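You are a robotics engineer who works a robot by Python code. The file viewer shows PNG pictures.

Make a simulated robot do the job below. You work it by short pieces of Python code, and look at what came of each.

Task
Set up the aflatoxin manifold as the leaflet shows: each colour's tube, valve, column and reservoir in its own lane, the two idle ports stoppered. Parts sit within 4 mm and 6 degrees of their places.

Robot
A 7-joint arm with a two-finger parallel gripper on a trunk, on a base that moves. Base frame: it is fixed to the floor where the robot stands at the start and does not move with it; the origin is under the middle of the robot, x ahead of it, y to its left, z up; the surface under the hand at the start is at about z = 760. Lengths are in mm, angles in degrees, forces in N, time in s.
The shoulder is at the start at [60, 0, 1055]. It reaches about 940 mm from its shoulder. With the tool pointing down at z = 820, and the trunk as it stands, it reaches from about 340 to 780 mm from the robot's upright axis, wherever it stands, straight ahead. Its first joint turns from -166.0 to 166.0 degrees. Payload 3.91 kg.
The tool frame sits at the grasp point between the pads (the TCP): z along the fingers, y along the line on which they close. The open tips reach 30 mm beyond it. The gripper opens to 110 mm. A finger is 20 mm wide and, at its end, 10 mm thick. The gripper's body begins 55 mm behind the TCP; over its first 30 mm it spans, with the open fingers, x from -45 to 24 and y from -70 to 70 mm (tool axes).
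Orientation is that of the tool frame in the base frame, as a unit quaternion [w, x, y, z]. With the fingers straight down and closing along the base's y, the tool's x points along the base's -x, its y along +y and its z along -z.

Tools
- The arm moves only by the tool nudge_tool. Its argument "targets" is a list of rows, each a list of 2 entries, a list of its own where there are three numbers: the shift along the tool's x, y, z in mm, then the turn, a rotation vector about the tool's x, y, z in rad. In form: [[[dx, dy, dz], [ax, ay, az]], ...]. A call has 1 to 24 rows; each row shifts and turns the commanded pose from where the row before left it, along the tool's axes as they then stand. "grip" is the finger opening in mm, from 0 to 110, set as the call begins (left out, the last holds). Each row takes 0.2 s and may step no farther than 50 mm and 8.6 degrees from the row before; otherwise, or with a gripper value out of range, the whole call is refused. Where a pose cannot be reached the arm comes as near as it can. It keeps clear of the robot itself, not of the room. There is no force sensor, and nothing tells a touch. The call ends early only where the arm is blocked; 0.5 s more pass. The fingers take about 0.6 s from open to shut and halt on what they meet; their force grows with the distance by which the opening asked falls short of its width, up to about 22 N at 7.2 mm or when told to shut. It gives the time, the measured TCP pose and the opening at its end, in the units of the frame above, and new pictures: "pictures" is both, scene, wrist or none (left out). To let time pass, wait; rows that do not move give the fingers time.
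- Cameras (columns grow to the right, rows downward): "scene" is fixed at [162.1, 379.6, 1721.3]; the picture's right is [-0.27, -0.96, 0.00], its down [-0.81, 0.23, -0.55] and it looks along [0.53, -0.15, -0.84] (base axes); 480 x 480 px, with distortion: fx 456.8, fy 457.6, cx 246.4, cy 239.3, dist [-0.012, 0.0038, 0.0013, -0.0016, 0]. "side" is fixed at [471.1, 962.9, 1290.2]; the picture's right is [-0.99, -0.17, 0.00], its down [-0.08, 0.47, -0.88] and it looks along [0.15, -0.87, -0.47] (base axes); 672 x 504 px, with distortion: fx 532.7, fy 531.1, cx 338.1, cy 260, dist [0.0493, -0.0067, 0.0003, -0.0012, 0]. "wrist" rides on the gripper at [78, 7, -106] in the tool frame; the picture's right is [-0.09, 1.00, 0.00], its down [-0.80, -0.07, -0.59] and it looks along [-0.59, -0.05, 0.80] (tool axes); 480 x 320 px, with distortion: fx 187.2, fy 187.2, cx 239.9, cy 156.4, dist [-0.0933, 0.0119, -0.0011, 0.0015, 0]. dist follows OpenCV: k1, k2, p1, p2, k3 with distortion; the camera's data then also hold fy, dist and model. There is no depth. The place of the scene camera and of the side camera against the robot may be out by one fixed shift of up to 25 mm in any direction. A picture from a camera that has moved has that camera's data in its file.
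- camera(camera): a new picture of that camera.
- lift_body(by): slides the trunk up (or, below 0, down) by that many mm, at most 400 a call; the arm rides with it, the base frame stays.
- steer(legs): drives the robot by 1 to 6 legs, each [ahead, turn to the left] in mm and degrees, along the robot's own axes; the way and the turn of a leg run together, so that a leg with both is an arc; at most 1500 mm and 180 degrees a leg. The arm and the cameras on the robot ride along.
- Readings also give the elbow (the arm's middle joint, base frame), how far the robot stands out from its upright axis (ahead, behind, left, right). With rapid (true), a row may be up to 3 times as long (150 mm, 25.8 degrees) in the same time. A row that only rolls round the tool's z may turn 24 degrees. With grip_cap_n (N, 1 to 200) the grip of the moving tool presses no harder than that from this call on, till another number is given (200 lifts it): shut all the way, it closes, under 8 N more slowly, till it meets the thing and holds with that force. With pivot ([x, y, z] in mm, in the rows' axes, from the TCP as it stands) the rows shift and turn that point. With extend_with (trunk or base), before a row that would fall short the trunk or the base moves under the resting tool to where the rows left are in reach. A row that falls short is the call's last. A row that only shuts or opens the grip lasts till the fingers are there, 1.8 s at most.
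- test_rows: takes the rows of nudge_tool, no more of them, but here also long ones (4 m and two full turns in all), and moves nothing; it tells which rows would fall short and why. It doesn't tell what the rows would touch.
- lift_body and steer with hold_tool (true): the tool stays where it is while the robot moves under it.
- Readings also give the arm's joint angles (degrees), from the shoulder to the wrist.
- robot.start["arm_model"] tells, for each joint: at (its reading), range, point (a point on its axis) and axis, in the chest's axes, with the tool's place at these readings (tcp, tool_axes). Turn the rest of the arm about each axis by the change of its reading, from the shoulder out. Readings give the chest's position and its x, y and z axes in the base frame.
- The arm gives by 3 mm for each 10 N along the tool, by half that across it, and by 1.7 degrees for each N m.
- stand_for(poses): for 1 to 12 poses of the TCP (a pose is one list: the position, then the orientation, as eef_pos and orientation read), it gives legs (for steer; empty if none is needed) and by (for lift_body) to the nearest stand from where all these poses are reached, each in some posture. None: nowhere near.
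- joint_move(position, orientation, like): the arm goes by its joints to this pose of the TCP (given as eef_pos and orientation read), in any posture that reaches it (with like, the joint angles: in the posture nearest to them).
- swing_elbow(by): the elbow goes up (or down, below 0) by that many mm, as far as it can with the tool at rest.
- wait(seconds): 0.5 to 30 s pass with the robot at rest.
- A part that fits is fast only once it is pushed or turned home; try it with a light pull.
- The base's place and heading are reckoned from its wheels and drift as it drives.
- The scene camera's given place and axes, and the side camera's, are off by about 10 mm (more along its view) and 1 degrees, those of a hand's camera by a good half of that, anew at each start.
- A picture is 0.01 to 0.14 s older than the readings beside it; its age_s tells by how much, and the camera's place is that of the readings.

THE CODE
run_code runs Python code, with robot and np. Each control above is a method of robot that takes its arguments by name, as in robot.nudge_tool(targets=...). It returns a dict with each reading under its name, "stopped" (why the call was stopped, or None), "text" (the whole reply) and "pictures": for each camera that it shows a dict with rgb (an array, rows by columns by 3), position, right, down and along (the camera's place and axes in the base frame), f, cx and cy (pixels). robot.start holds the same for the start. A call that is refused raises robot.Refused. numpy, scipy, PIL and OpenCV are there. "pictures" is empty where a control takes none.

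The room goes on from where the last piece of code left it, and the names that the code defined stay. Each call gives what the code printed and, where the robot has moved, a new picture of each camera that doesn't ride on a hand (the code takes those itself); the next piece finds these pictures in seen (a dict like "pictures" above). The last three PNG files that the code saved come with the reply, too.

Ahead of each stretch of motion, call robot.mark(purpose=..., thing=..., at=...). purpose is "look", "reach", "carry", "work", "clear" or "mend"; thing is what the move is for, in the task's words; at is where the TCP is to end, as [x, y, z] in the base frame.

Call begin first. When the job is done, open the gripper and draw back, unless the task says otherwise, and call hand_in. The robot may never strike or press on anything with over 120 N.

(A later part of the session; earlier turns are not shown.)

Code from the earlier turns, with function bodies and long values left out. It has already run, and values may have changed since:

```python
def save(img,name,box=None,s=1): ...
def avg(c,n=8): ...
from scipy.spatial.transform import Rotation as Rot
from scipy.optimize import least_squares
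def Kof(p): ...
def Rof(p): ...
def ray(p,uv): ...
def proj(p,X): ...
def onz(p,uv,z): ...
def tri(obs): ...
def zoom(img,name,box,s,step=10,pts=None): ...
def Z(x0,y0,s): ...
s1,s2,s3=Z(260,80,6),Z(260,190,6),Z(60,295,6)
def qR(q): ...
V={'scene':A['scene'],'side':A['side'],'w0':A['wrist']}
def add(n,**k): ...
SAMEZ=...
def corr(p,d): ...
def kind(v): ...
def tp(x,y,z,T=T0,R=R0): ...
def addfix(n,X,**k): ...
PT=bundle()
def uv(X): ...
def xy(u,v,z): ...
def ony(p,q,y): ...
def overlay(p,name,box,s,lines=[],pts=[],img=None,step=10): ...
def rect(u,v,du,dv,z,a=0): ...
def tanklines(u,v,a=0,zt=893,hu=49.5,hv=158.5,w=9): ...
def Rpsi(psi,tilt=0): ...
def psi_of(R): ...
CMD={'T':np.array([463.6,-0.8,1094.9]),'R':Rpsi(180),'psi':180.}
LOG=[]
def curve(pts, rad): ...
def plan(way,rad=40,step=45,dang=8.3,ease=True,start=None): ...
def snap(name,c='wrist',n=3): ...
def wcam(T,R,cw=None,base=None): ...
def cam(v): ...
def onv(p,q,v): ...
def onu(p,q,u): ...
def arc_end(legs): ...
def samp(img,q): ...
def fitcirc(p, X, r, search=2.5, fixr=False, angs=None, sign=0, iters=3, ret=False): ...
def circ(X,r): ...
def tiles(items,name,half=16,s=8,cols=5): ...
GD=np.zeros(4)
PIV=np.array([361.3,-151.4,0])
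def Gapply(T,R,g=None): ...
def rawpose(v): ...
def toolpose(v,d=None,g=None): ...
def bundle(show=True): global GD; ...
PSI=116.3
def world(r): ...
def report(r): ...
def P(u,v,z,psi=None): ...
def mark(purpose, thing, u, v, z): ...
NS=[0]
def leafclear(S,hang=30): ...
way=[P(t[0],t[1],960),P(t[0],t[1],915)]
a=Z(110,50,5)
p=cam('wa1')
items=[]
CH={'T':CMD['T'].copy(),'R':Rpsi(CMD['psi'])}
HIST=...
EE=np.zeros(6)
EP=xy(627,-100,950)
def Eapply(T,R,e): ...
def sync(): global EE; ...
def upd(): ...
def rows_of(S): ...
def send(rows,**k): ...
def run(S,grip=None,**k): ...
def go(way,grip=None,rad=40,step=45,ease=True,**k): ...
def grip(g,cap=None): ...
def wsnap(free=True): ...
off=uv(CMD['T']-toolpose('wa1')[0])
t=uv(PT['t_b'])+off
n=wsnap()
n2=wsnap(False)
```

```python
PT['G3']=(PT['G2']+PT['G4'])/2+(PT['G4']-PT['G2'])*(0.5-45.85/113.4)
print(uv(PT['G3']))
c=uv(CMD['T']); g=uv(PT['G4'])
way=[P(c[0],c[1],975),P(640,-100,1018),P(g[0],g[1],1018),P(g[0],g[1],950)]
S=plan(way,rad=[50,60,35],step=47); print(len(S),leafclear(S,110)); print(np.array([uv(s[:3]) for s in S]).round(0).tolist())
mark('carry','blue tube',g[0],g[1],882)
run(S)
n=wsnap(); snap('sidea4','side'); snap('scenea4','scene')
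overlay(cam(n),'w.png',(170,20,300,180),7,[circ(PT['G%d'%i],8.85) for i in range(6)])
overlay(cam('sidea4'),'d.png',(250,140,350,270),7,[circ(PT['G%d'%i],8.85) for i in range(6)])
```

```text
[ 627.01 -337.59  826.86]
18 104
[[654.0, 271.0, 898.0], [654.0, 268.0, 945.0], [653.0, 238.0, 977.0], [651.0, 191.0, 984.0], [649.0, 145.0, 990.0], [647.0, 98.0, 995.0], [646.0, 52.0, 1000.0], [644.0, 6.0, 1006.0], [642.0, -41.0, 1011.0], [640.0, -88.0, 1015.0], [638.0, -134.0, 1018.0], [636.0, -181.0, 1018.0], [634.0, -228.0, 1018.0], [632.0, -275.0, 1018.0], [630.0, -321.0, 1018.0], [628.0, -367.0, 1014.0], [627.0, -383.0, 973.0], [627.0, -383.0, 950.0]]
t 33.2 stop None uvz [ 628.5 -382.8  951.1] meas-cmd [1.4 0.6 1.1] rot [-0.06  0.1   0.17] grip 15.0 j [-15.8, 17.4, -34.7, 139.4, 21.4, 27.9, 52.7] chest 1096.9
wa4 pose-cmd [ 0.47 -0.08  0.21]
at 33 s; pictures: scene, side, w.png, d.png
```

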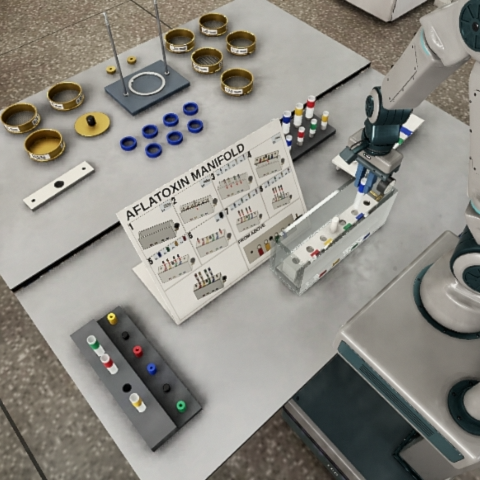

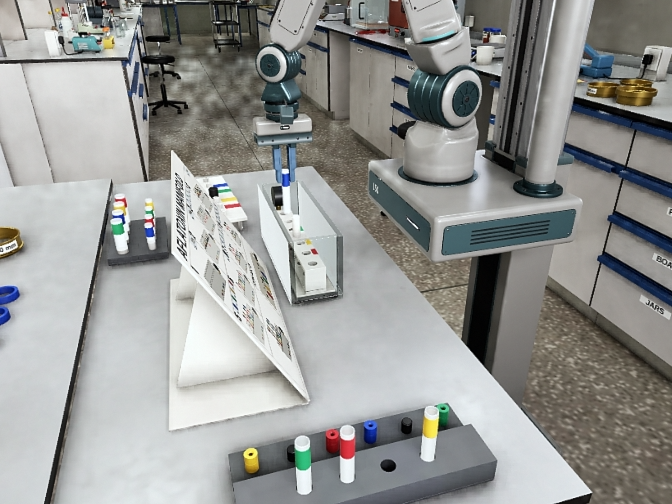

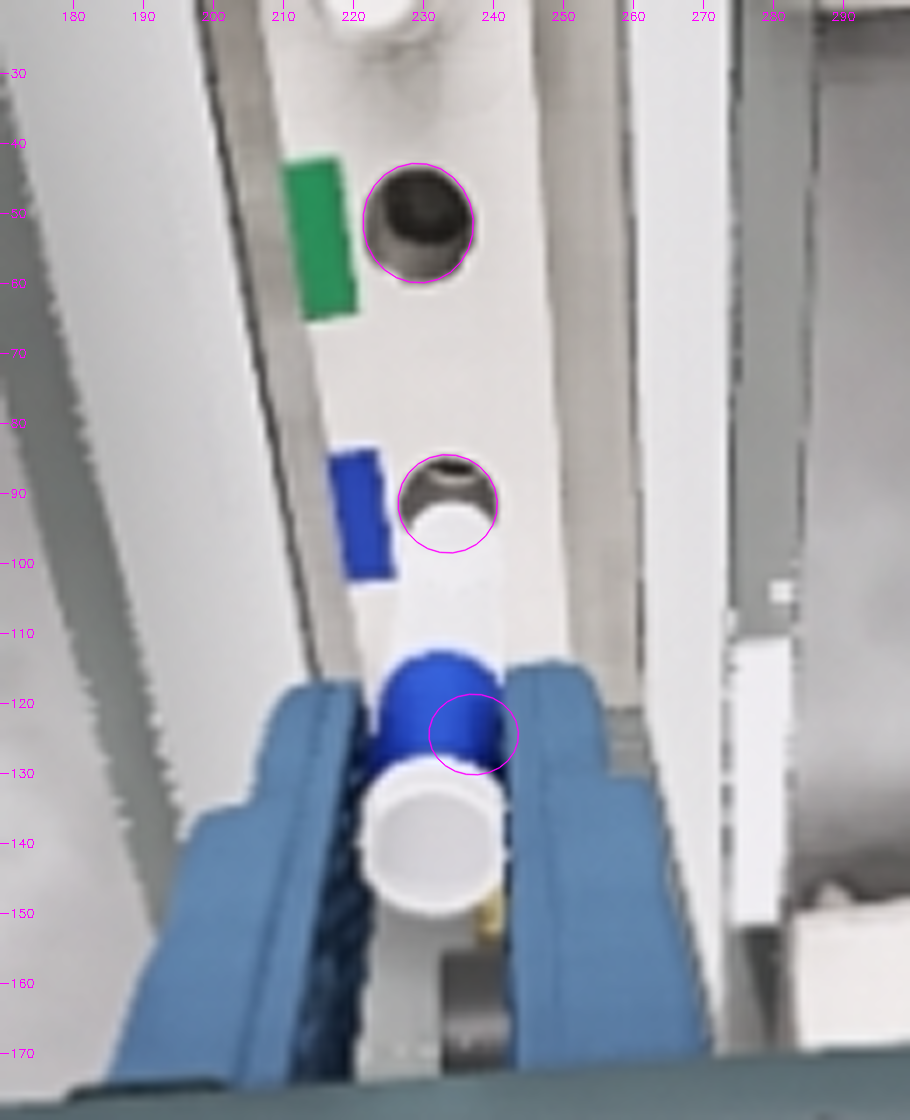

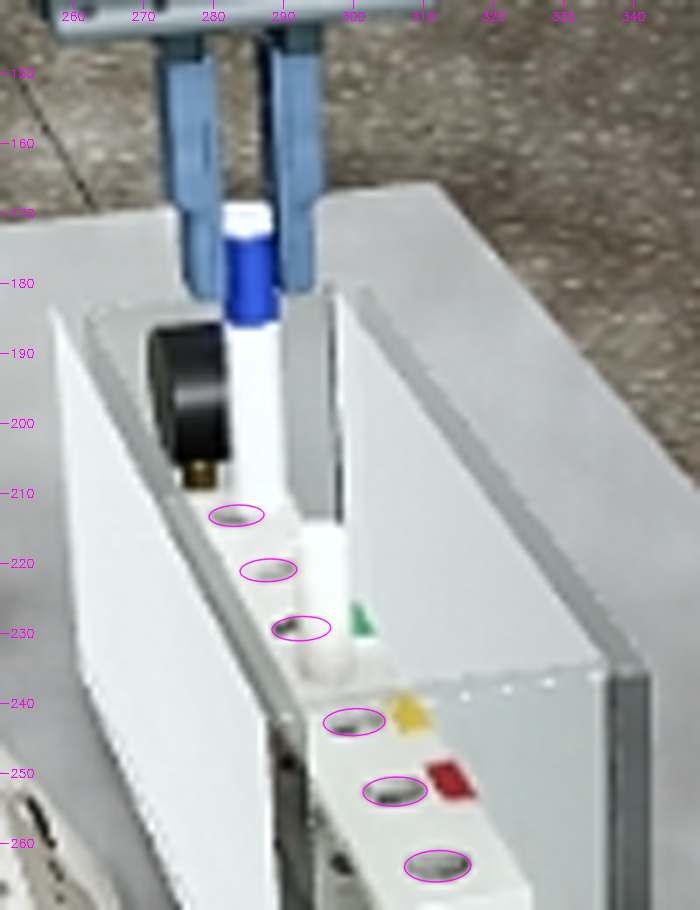

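```python
def toolcam(n):
    # the wrist camera in a frame where the tool is upright at the origin with yaw PSI
    return wcam(np.zeros(3),Rpsi(PSI),base=V[n])
n='wa4'; tc=toolcam(n); items=[]
X,r_=fitcirc(tc,[0,0,-5.5],8,search=1.5,angs=np.arange(215,326,5),sign=-1,fixr=True); print('top',uv(X)); items.append((tc,X,[circ(X,8)],'top'))
for z in(-95,-100,-105):
    X,r_=fitcirc(tc,[0,0,z],8,search=2.5,angs=np.arange(40,141,5),sign=-1,fixr=True); print('bot',uv(X)); items.append((tc,X,[circ(X,8)],'bot%d'%z))
X,r_=fitcirc(tc,[0,0,-100],8,search=2.5,angs=np.arange(30,151,5),sign=-1); print('bot free r',uv(X),r_)
p=cam(n); T,R=toolpose(n)
for g,an in(('G3',None),('G4',np.arange(-10,191,5))):
    X,r_=fitcirc(p,PT[g],8.85,search=1.5,angs=an,sign=1); print(g,uv(X),r_,'rel tcp',uv(X-T)); items.append((p,X,[circ(X,r_)],g))
print('axis at 105',uv(R@np.array([0,0,105.])))
tiles(items,'t.png',half=16,s=10,cols=3)
im=V['sidea4']['rgb'].astype(float); im=np.clip((im-190)*3.9,0,255).astype(np.uint8)
zoom(im,'d.png',(270,160,310,230),14,pts=proj(cam('sidea4'),[T+R@np.array([0,0,z]) for z in (5,95,105)]))
```

```text
top [ 0.29  0.81 -5.5 ]
bot [  0.64   1.35 -95.  ]
bot [   0.37   -0.14 -100.  ]
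bot [   0.08   -1.62 -105.  ]
bot free r [   0.38    0.26 -100.  ] 7.649791087436339
G3 [ 627.05 -338.16  826.86] 8.743902343044565 rel tcp [  -1.16   45.4  -123.63]
G4 [ 627.28 -384.25  826.86] 8.803093851885155 rel tcp [  -0.93   -0.69 -123.64]
axis at 105 [  -0.06   -0.15 -105.  ]
at 33 s; pictures: t.png, d.png
```

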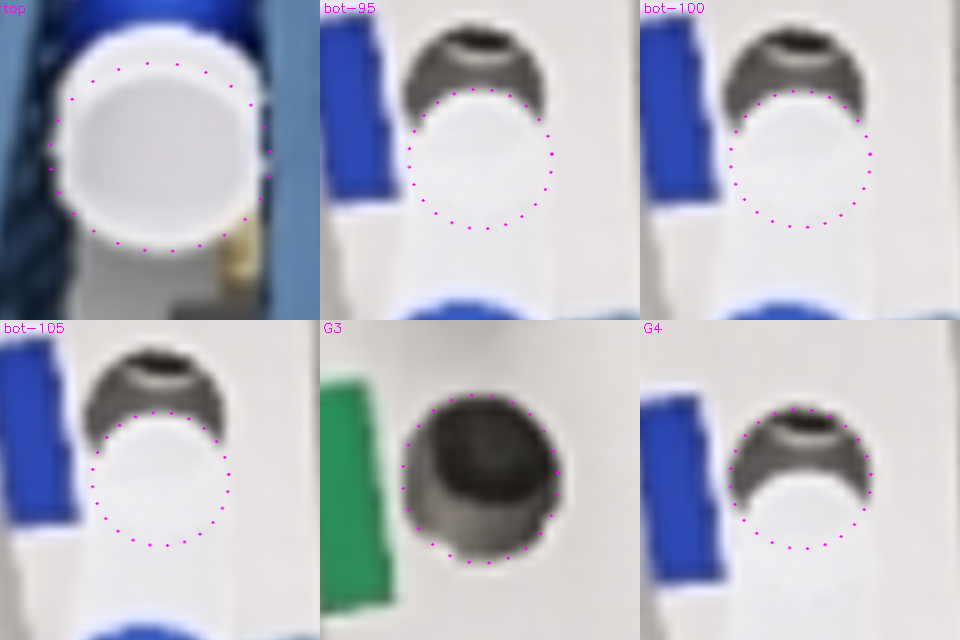

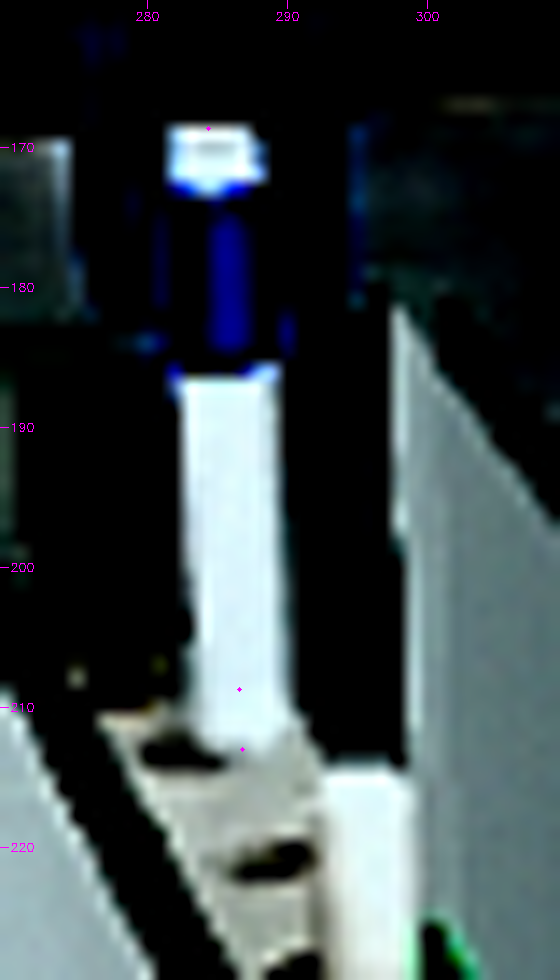

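```python
c=uv(CMD['T']); tu,tv=c[0]-1.2,c[1]-0.6
run([P(tu,tv,z) for z in (941,933)])
n=wsnap(); p=cam(n); T,R=toolpose(n)
X,r_=fitcirc(p,PT['G3'],8.85,search=1.5,sign=1); print(uv(X),r_,'rel tcp',uv(X-T))
zoom(p['rgb'],'w.png',(205,75,265,135),14,pts=proj(p,circ(X+PT['G4']-PT['G3'],8.85)))
```

```text
t 34.0 stop None uvz [ 627.9 -383.2  932.3] meas-cmd [ 1.3  0.9 -0.7] rot [-0.06  0.1   0.17] grip 15.0 j [-12.5, 20.2, -31.3, 140.1, 25.5, 24.6, 48.8] chest 1096.9
wa5 pose-cmd [ 0.24  1.08 -0.99]
[ 626.85 -336.9   826.86] 8.697116875591378 rel tcp [  -0.07   45.83 -104.65]
at 34 s; pictures: scene, side, w.png
```

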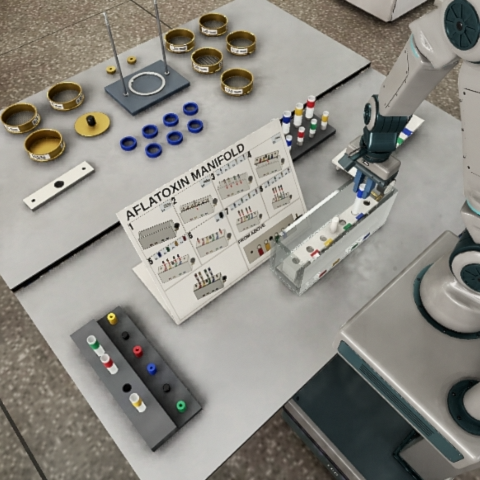

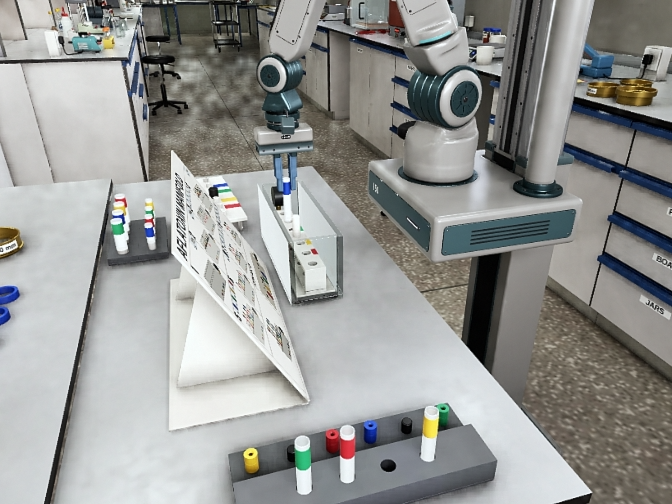

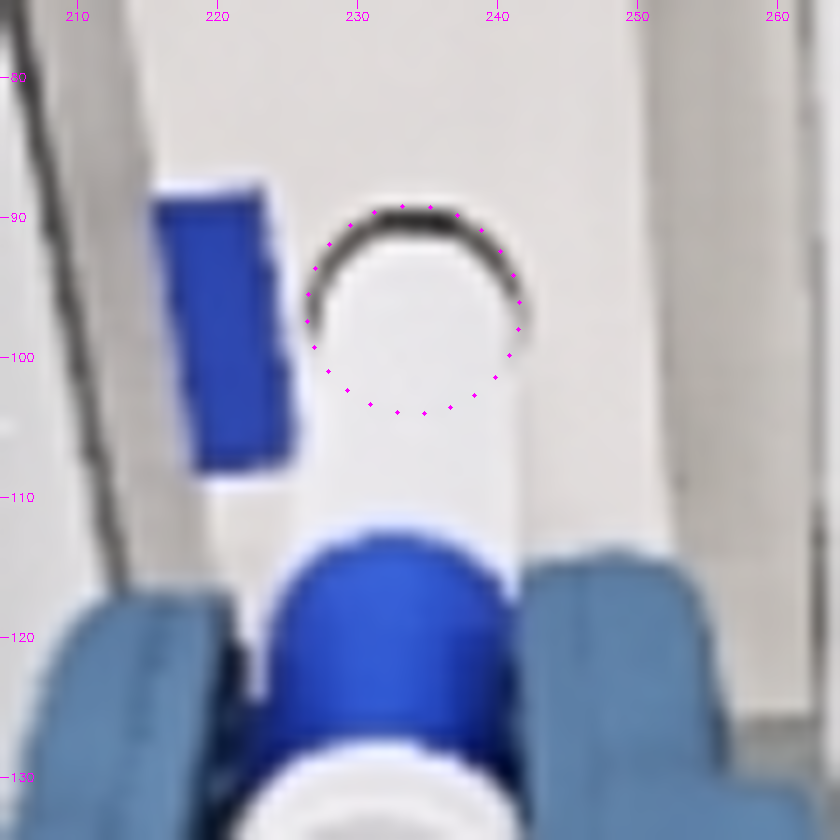

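```python
run([P(tu,tv,z) for z in (928,921,911,900,890,884,881)])
n=wsnap(False); p=cam(n); T,R=toolpose(n); print(uv(T))
zoom(p['rgb'],'w.png',(185,60,285,165),8)
X,r_=fitcirc(toolcam(n),[0,0,-5.5],8,search=1.5,angs=np.arange(215,326,5),sign=-1,fixr=True); print('top',uv(X))
```

```text
t 35.7 stop None uvz [ 626.5 -383.8  880.8] meas-cmd [ 0.   0.2 -0.2] rot [0.   0.   0.17] grip 15.0 j [-1.8, 27.8, -19.7, 140.8, 35.8, 15.7, 38.9] chest 1096.4
wa6 pose-cmd [-0.14  0.22  0.79]
[ 626.41 -383.86  881.79]
top [ 0.36  0.76 -5.5 ]
at 36 s; pictures: scene, side, w.png
```

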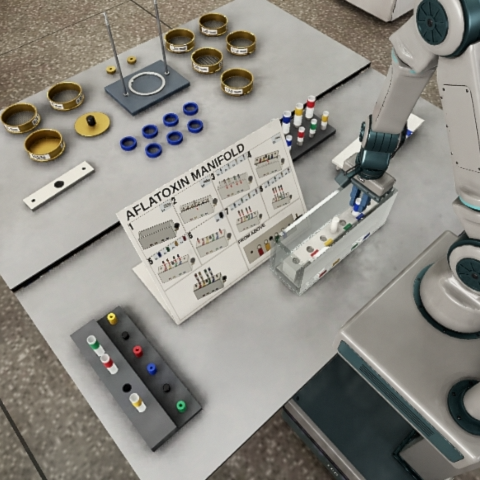

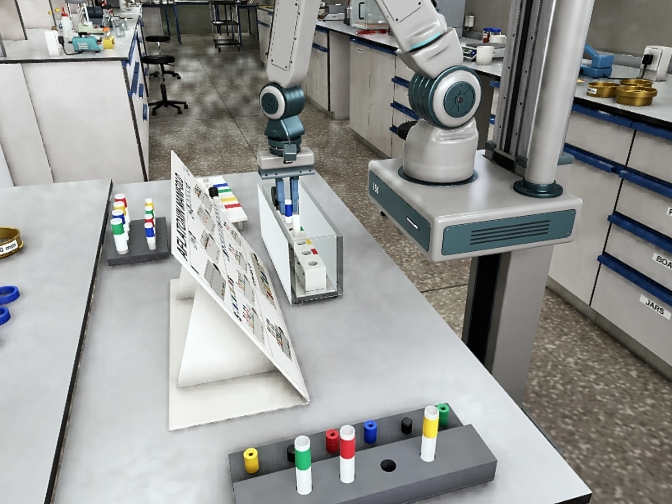

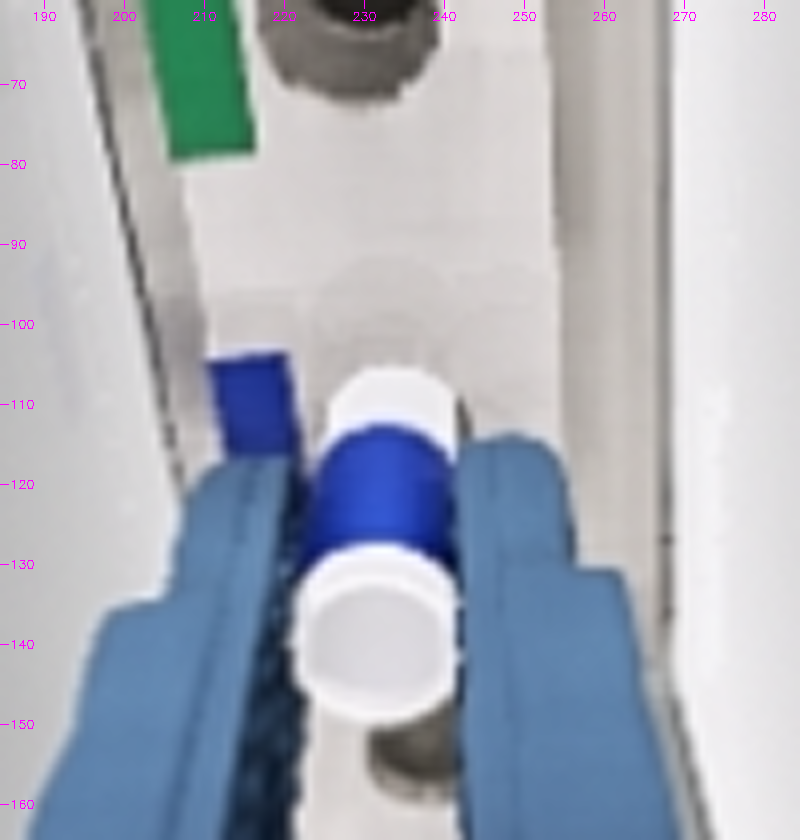

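```python
mark('clear','blue tube',tu,tv,950)
grip(30)
n=wsnap(); zoom(V[n]['rgb'],'w.png',(185,60,285,165),8)
for z in(-5.5,-7,-9):
    X,r_=fitcirc(toolcam(n),[0,0,z],8,search=2,angs=np.arange(200,341,5),sign=-1,fixr=True); print('top',uv(X))
t=uv(PT['t_g'])
way=[P(tu,tv,955),P(650,-60,985),P(t[0]-10,t[1]-55,965),P(t[0],t[1],945),P(t[0],t[1],912)]
S=plan(way,rad=[45,80,40,20],step=47); print(len(S),leafclear(S)); print(np.array([uv(s[:3]) for s in S]).round(0).tolist())
```

```text
t 36.3 stop None uvz [ 625.7 -384.3  880.8] meas-cmd [-0.8 -0.2 -0.2] rot [0.04 0.16 0.17] grip 30.1 j [-1.5, 27.9, -19.5, 140.8, 35.9, 15.6, 38.8] chest 1096.2
wa7 pose-cmd [-0.93 -0.69 -0.4 ]
top [ 0.34  0.12 -5.5 ]
top [ 0.2  -0.93 -7.  ]
top [ 0.   -2.34 -9.  ]
18 53
[[626.0, -384.0, 908.0], [628.0, -370.0, 948.0], [631.0, -328.0, 960.0], [634.0, -283.0, 964.0], [637.0, -239.0, 968.0], [640.0, -195.0, 973.0], [643.0, -150.0, 977.0], [648.0, -106.0, 980.0], [655.0, -62.0, 982.0], [665.0, -19.0, 981.0], [678.0, 24.0, 979.0], [693.0, 66.0, 976.0], [707.0, 108.0, 973.0], [721.0, 150.0, 970.0], [735.0, 192.0, 966.0], [747.0, 234.0, 958.0], [753.0, 269.0, 934.0], [753.0, 270.0, 912.0]]
at 36 s; pictures: scene, side, w.png
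```

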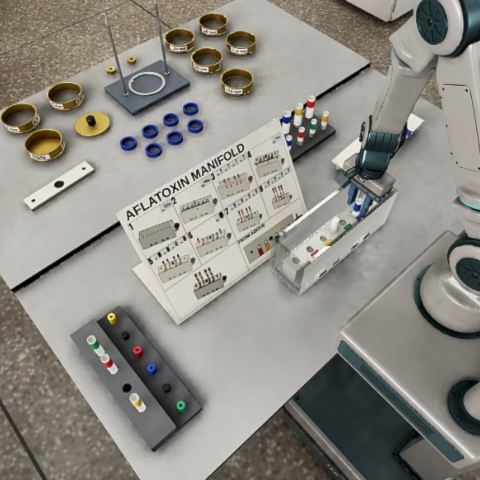

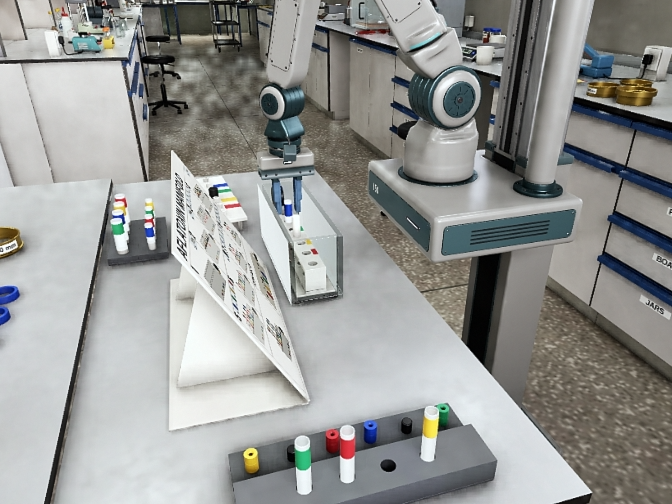

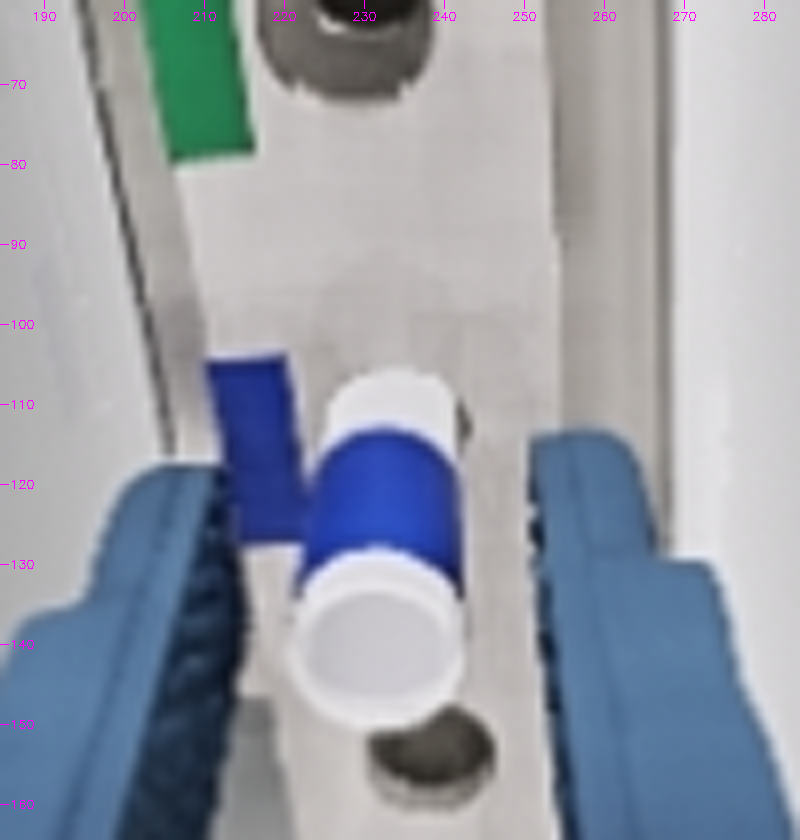

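```python
mark('reach','green tube',t[0],t[1],870)
run(S)
def locate(n,X,r,angs,sign=-1,search=2.5,show='w.png',fixr=True,half=22):
    p=cam(n); T,R=toolpose(n)
    Y,r_=fitcirc(p,X,r,search=search,angs=angs,sign=sign,fixr=fixr)
    print('found',uv(Y),'r',round(r_,2),'shift',uv(Y-X),'rel tcp',uv(Y-T))
    if show: tiles([(p,Y,[circ(Y,r_)],n)],show,half=half,s=8)
    return uv(CMD['T']+Y-T)
n=wsnap(); t=locate(n,PT['t_g'],8,np.arange(170,371,7.5)); print(t)
```

```text
t 40.4 stop None uvz [753.2 268.1 912.8] meas-cmd [-0.2 -1.9  0.8] rot [-0.06  0.1   0.17] grip 30.1 j [-60.2, 69.5, -21.9, 41.8, 21.7, 71.4, 134.4] chest 1096.3
wa8 pose-cmd [-0.81 -1.51  0.49]
found [753.36 271.22 864.95] r 8 shift [-0.03  1.21  0.  ] rel tcp [  1.06   2.93 -47.69]
[754.18 272.72 864.46]
at 40 s; pictures: scene, side, w.png
```

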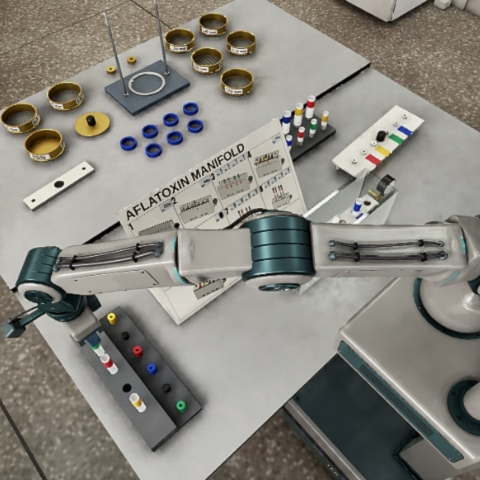

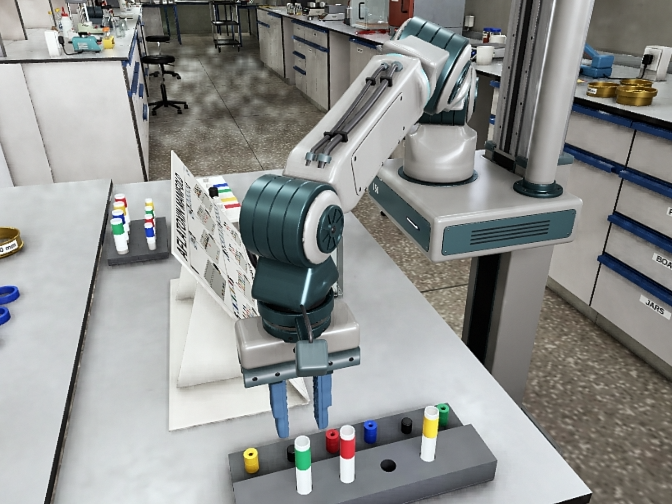

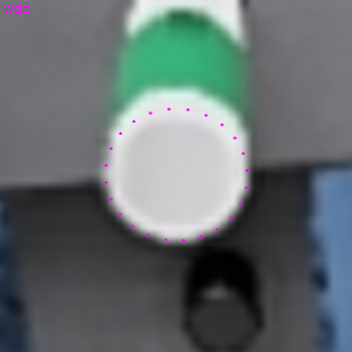

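```python
run([P(t[0],t[1]-0.4,z) for z in (902,886,874,870)])
n=wsnap(); X,_=fitcirc(toolcam(n),[0,0,-5.3],8,search=2.5,angs=np.arange(200,341,5),sign=-1,fixr=True); print('top in tool',uv(X))
assert np.abs(uv(X)[:2]).max()<2.2
grip(0,cap=15)
n=wsnap(False); X,_=fitcirc(toolcam(n),[0,0,-5.3],8,search=2.5,angs=np.arange(215,326,5),sign=-1,fixr=True); print('top in tool',uv(X))
def carry_tube(col,g):
    c=uv(CMD['T'])
    way=[P(c[0],c[1],985),P(min(c[0],650),-60,1018),P(g[0],g[1],1018),P(g[0],g[1],936)]
    S=plan(way,rad=[45,60,35],step=47); cl=leafclear(S,110); print(len(S),cl); assert cl>35
    mark('carry',col+' tube',g[0],g[1],881)
    run(S)
    n=wsnap(); zoom(V[n]['rgb'],'w.png',(195,30,275,160),8); return n
g=uv(PT['G3'])+np.array([-0.6,-0.6,0])
n=carry_tube('green',g)
def tube_err(n,gname):
    p=cam(n); T,R=toolpose(n); tc=toolcam(n)
    B,_=fitcirc(tc,[0,0,-100],7.8,search=2.0,angs=np.arange(35,146,5),sign=-1,fixr=True)
    X,r_=fitcirc(p,PT[gname],8.8,search=2.0,angs=np.arange(10,171,5),sign=1,fixr=True)
    e=uv(X-T)-uv(B)-uv(R@np.array([0,0,100.])); print('tube end',uv(B),'hole',uv(X),'error',e[:2])
    tiles([(tc,B,[circ(B,7.8)],'end'),(p,X,[circ(X,8.8)],'hole')],'t.png',half=16,s=10); return e[:2]
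e=tube_err(n,'G3')
```

```text
t 41.6 stop None uvz [754.3 273.2 870.1] meas-cmd [0.2 0.9 0.1] rot [0.1  0.06 0.17] grip 30.1 j [-60.0, 73.7, -21.3, 40.1, 22.1, 68.8, 134.9] chest 1096.3
wa9 pose-cmd [-0.67 -0.02 -0.03]
top in tool [ 1.03 -0.79 -5.3 ]
t 42.7 stop None uvz [754.1 273.  869.8] meas-cmd [ 0.2  0.6 -0.3] rot [0.1  0.06 0.15] grip 15.4 j [-60.0, 73.6, -21.3, 40.3, 22.0, 68.7, 134.8] chest 1096.3
wa10 pose-cmd [-0.92 -0.22 -0.32]
top in tool [ 0.28 -1.38 -5.3 ]
18 57
t 46.7 stop None uvz [ 627.5 -339.2  934.9] meas-cmd [ 1.  -1.  -1.1] rot [0.   0.   0.27] grip 15.4 j [-26.2, 19.6, -37.5, 141.9, 28.7, 25.2, 53.4] chest 1094.2
wa11 pose-cmd [-0.19 -0.38 -1.04]
tube end [   0.52   -1.69 -100.  ] hole [ 626.66 -337.78  826.86] error [-0.1   2.39]
at 47 s; pictures: scene, side, w.png, t.png
```

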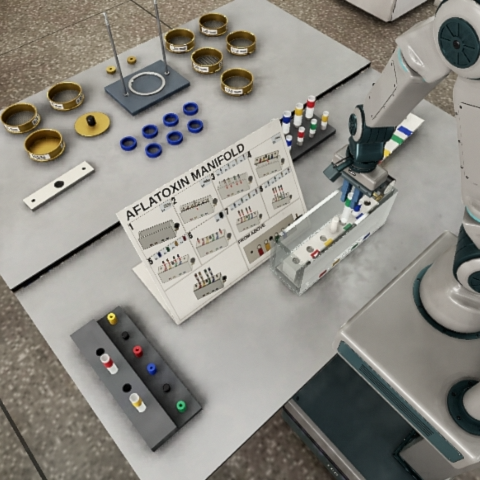

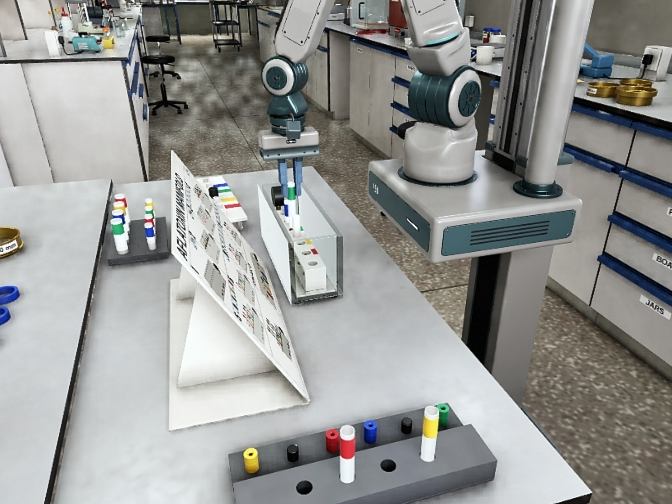

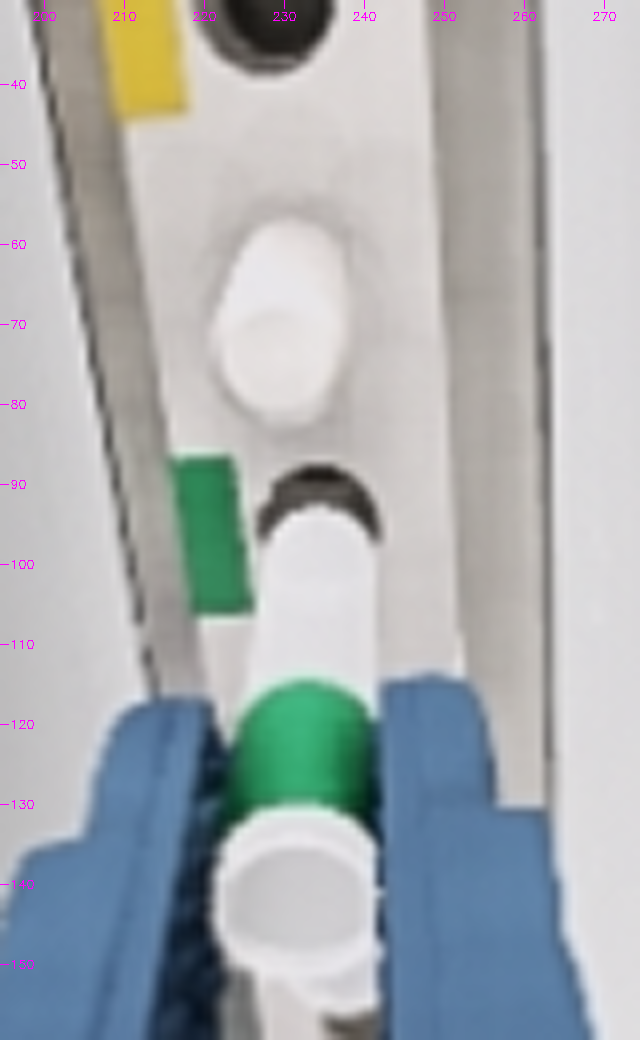

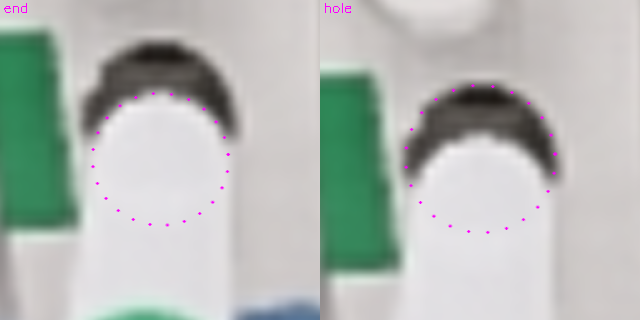

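```python
tube_err('wa5','G4')
def put_tube(col,e):
    c=uv(CMD['T']); tu,tv=c[0]+e[0],c[1]+e[1]
    run([P(tu,tv,z) for z in (934,931,927,920,910,899,889,884,881)])
    n=wsnap(False); X,_=fitcirc(toolcam(n),[0,0,-5.3],8,search=2.5,angs=np.arange(215,326,5),sign=-1,fixr=True); print('top in tool',uv(X))
    dz=toolpose(n)[0][2]-CMD['T'][2]
    zoom(V[n]['rgb'],'w2.png',(185,60,285,165),5)
    assert dz<2.2 and abs(uv(X)[1])<2.5
    mark('clear',col+' tube',tu,tv,950); grip(30)
    return tu,tv
def to_left(thing,t,zpre,zgrasp,zup=955):
    c=uv(CMD['T'])
    way=[P(c[0],c[1],zup),P(min(650,t[0]+20),-60,max(zup,975)),P(t[0]-(10 if t[0]>660 else 0),t[1]-55,zpre+50),P(t[0],t[1],zpre+33),P(t[0],t[1],zpre)]
    S=plan(way,rad=[45,80,40,20],step=47); cl=leafclear(S); print(len(S),cl); assert cl>35
    mark('reach',thing,t[0],t[1],zgrasp); run(S)
put_tube('green',e)
to_left('yellow tube',uv(PT['t_y']),912,870)
n=wsnap(); t=locate(n,PT['t_y'],8,np.arange(170,371,7.5)); print(t)
```

```text
tube end [   0.34    0.1  -100.  ] hole [ 627.04 -382.9   826.86] error [-0.13 -0.34]
t 48.7 stop None uvz [ 626.7 -334.8  880.6] meas-cmd [ 0.3  1.1 -0.4] rot [0.   0.   0.17] grip 15.4 j [-13.6, 27.6, -22.9, 142.5, 42.0, 15.7, 41.7] chest 1094.2
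wa12 pose-cmd [-0.34  0.68 -0.59]
top in tool [ 0.13 -1.23 -5.3 ]
t 49.3 stop None uvz [ 626.6 -334.6  880.6] meas-cmd [ 0.3  1.2 -0.4] rot [0.   0.   0.17] grip 30.6 j [-13.7, 27.6, -22.9, 142.5, 42.0, 15.7, 41.7] chest 1094.2
16 90
t 53.0 stop None uvz [602.5 273.7 913. ] meas-cmd [-1.3  3.6  1. ] rot [-0.16  0.04  0.17] grip 30.6 j [-79.8, 56.5, -28.8, 72.7, 28.4, 57.8, 136.4] chest 1094.4
wa13 pose-cmd [-0.85  2.57  0.6 ]
found [603.13 271.86 864.91] r 8 shift [-0.69  1.73  0.  ] rel tcp [  0.32  -1.12 -47.8 ]
[603.98 269.29 864.31]
at 53 s; pictures: scene, side, t.png, w2.png, w.png
```

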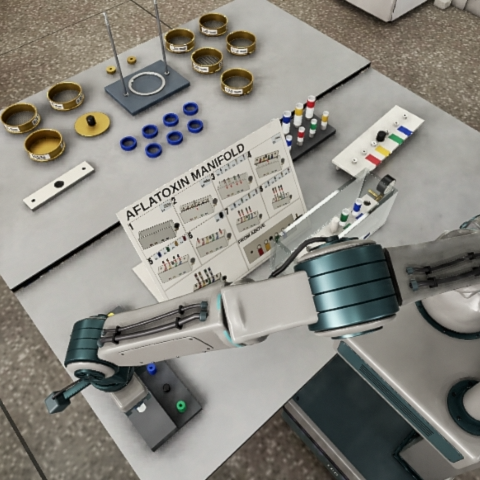

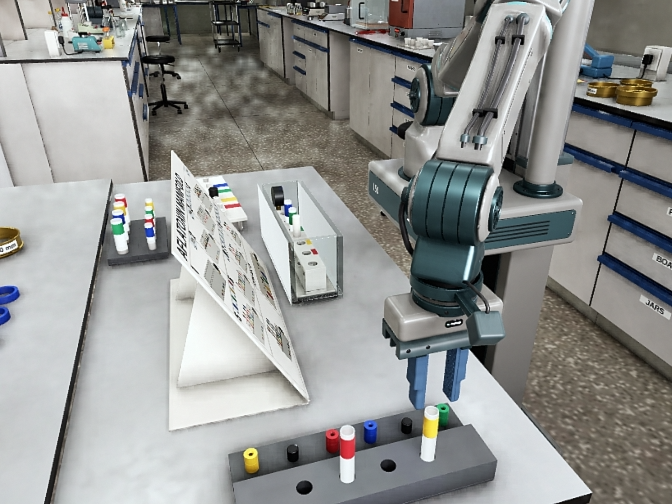

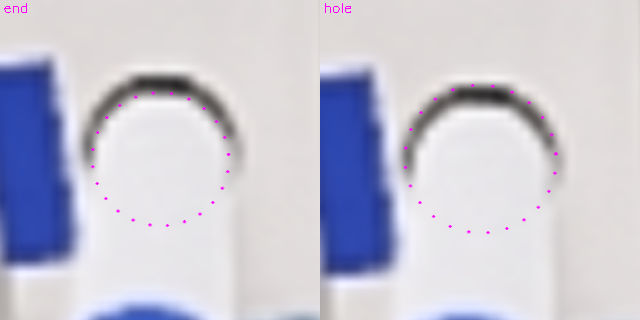

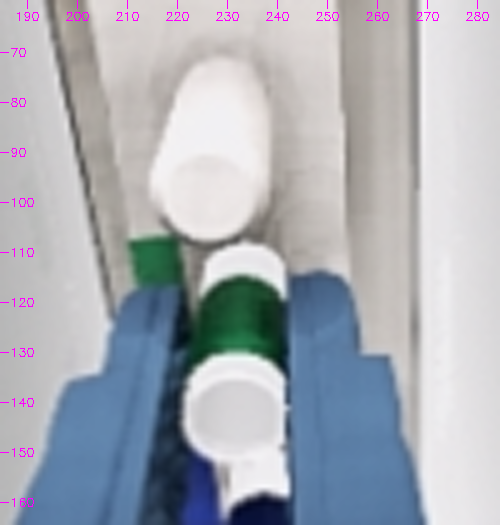

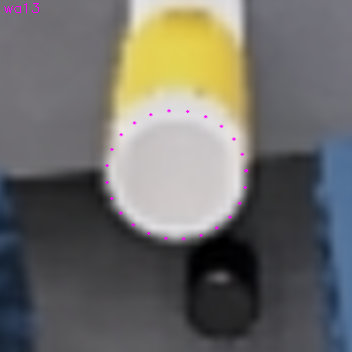

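```python
def pick_tube(tu,tv):
    run([P(tu,tv,z) for z in (902,886,874,870)])
    n=wsnap(); X,_=fitcirc(toolcam(n),[0,0,-5.3],8,search=2.5,angs=np.arange(200,341,5),sign=-1,fixr=True); print('top in tool',uv(X))
    assert np.abs(uv(X)[:2]).max()<2.2
    grip(0,cap=15)
    n=wsnap(False); X,_=fitcirc(toolcam(n),[0,0,-5.3],8,search=2.5,angs=np.arange(215,326,5),sign=-1,fixr=True); print('top in tool',uv(X)); return uv(X)
h=pick_tube(603.7,270.8)
g=uv(PT['G2'])+np.array([-0.4,-h[1],0])
n=carry_tube('yellow',g)
e=tube_err(n,'G2')
```

```text
t 54.3 stop None uvz [603.8 271.2 869.8] meas-cmd [ 0.1  0.4 -0.2] rot [0.   0.   0.17] grip 30.6 j [-79.0, 60.2, -27.3, 72.9, 29.6, 53.8, 135.6] chest 1094.4
wa14 pose-cmd [-0.26  0.5  -0.23]
top in tool [-0.2  -0.65 -5.3 ]
t 55.2 stop None uvz [603.9 271.6 869.4] meas-cmd [ 0.3  0.7 -0.6] rot [0.   0.   0.17] grip 15.2 j [-79.0, 60.3, -27.3, 72.7, 29.6, 53.9, 135.7] chest 1094.4
wa15 pose-cmd [-0.09  0.88 -0.64]
top in tool [ 0.2  -0.59 -5.3 ]
17 82
t 59.2 stop None uvz [ 624.6 -268.7  935.3] meas-cmd [-2.   0.7 -0.7] rot [0.   0.   0.17] grip 15.2 j [-41.4, 20.0, -39.9, 142.4, 31.1, 25.2, 64.2] chest 1096.3
wa16 pose-cmd [-1.44  0.67 -0.82]
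tube end [   0.08   -1.15 -100.  ] hole [ 626.14 -269.61  826.88] error [1.09 0.05]
at 59 s; pictures: scene, side, w.png, t.png
```

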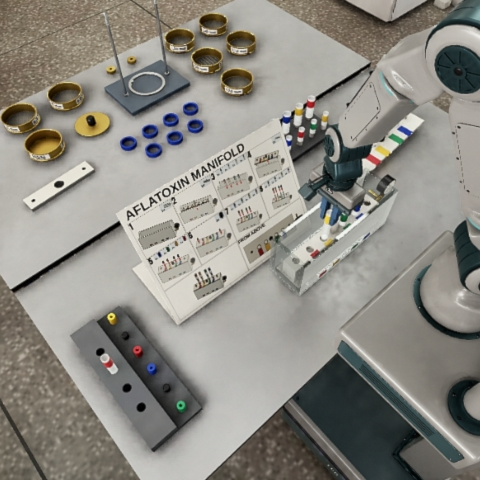

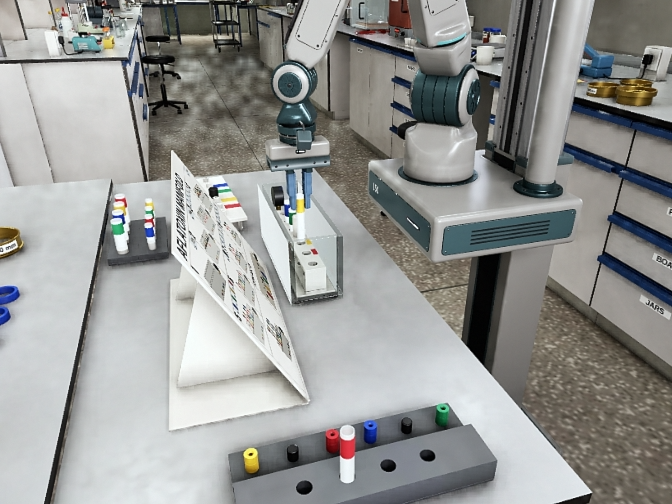

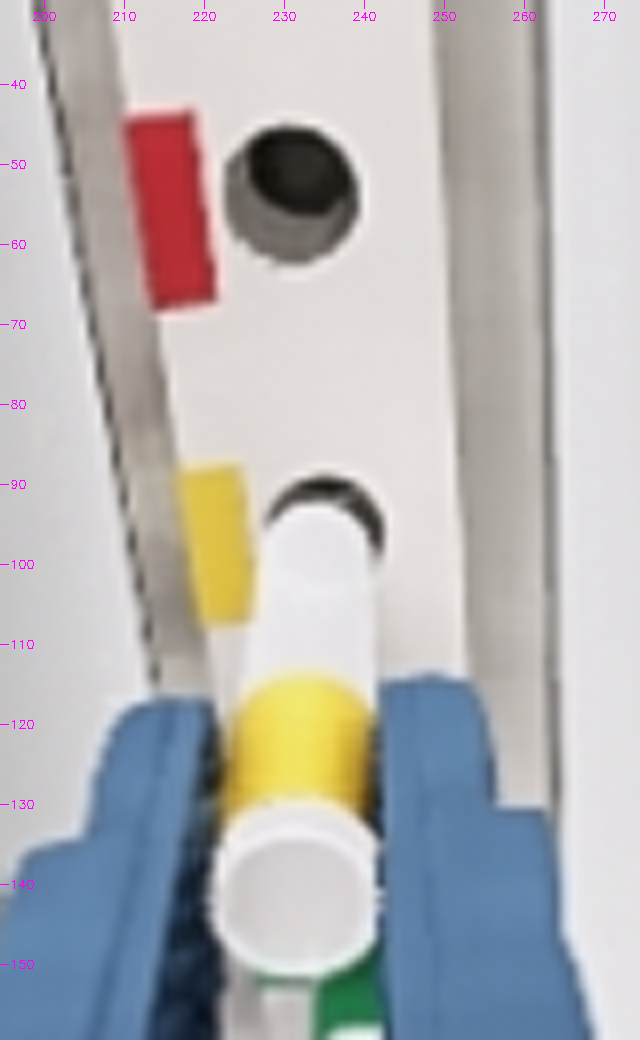

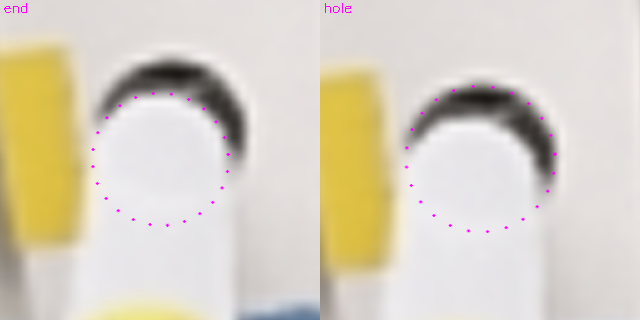

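```python
put_tube('yellow',(0.6,0.1))
to_left('red tube',uv(PT['t_r'])+np.array([0,0.8,0]),912,870)
n=wsnap(); t=locate(n,PT['t_r'],8,np.arange(170,371,7.5)); print(t)
```

```text
t 61.2 stop None uvz [ 627.1 -268.   881. ] meas-cmd [ 0.2  1.3 -0. ] rot [0.04 0.16 0.17] grip 15.2 j [-28.9, 28.3, -26.2, 142.6, 46.7, 16.7, 49.5] chest 1095.8
wa17 pose-cmd [-0.45  0.48 -0.16]
top in tool [ 0.18 -0.56 -5.3 ]
t 61.8 stop None uvz [ 627.1 -268.   881. ] meas-cmd [ 0.1  1.3 -0. ] rot [0.   0.   0.17] grip 30.6 j [-28.9, 28.3, -26.2, 142.6, 46.7, 16.7, 49.5] chest 1095.8
15 85
t 65.4 stop None uvz [700.8 270.1 910.7] meas-cmd [-2.5 -0.7 -1.3] rot [-0.06  0.1   0.02] grip 30.6 j [-70.7, 65.6, -33.6, 55.4, 33.2, 67.2, 130.6] chest 1093.9
wa18 pose-cmd [-2.06 -0.69 -1.02]
found [702.13 270.31 864.96] r 8 shift [-1.16  0.34  0.  ] rel tcp [  1.18   0.27 -45.88]
[704.19 271.   865.98]
at 65 s; pictures: scene, side, w2.png, w.png
```

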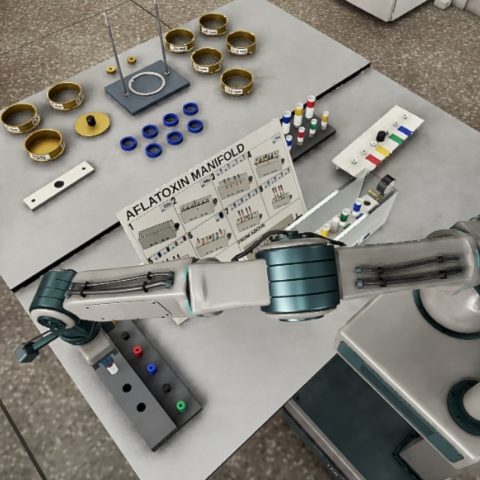

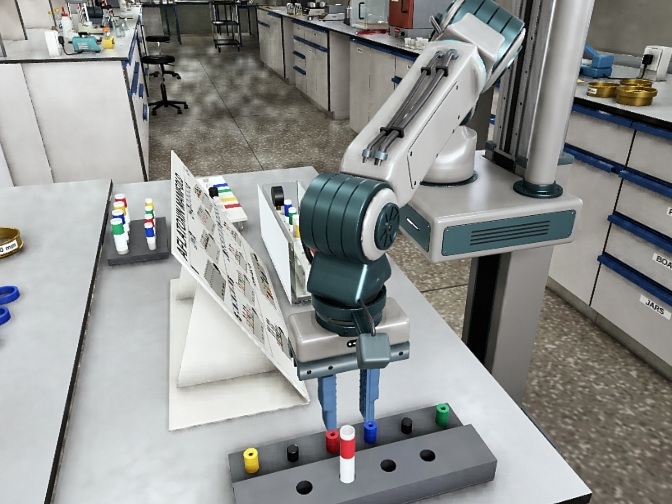

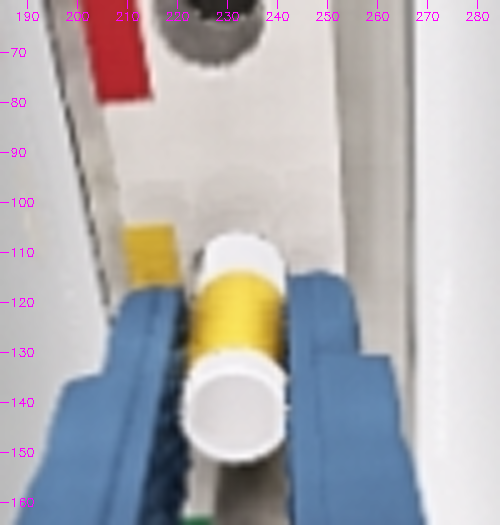

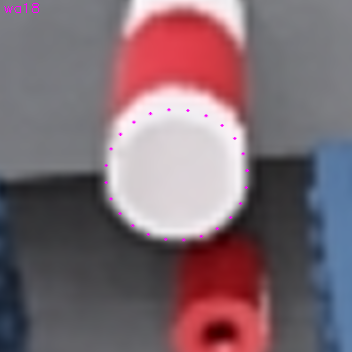

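```python
h=pick_tube(703.6,270.8)
g=uv(PT['G1'])+np.array([-0.2,-h[1],0])
n=carry_tube('red',g)
e=tube_err(n,'G1')
```

```text
t 66.5 stop None uvz [704.3 272.8 869.1] meas-cmd [ 0.7  2.  -0.9] rot [0.   0.   0.17] grip 30.6 j [-70.6, 69.7, -34.0, 54.4, 35.6, 64.6, 129.8] chest 1094.5
wa19 pose-cmd [-0.35  1.78 -1.07]
top in tool [-0.65 -2.16 -5.3 ]
t 67.6 stop None uvz [704.4 272.3 869.6] meas-cmd [ 0.9  1.4 -0.3] rot [-0.16  0.04  0.17] grip 15.3 j [-70.6, 69.7, -34.0, 54.4, 35.5, 64.6, 129.8] chest 1094.6
wa20 pose-cmd [-0.25  1.3  -0.6 ]
top in tool [ 0.2  -1.37 -5.3 ]
16 81
t 71.4 stop None uvz [ 626.9 -221.9  936.3] meas-cmd [0.7 0.7 0.3] rot [0.   0.   0.17] grip 15.3 j [-51.5, 21.2, -42.0, 140.9, 32.5, 26.7, 71.4] chest 1095.8
wa21 pose-cmd [0.26 0.4  0.54]
tube end [   0.06   -1.29 -100.  ] hole [ 626.49 -222.89  826.91] error [-0.19  0.58]
at 71 s; pictures: scene, side, w.png, t.png
```

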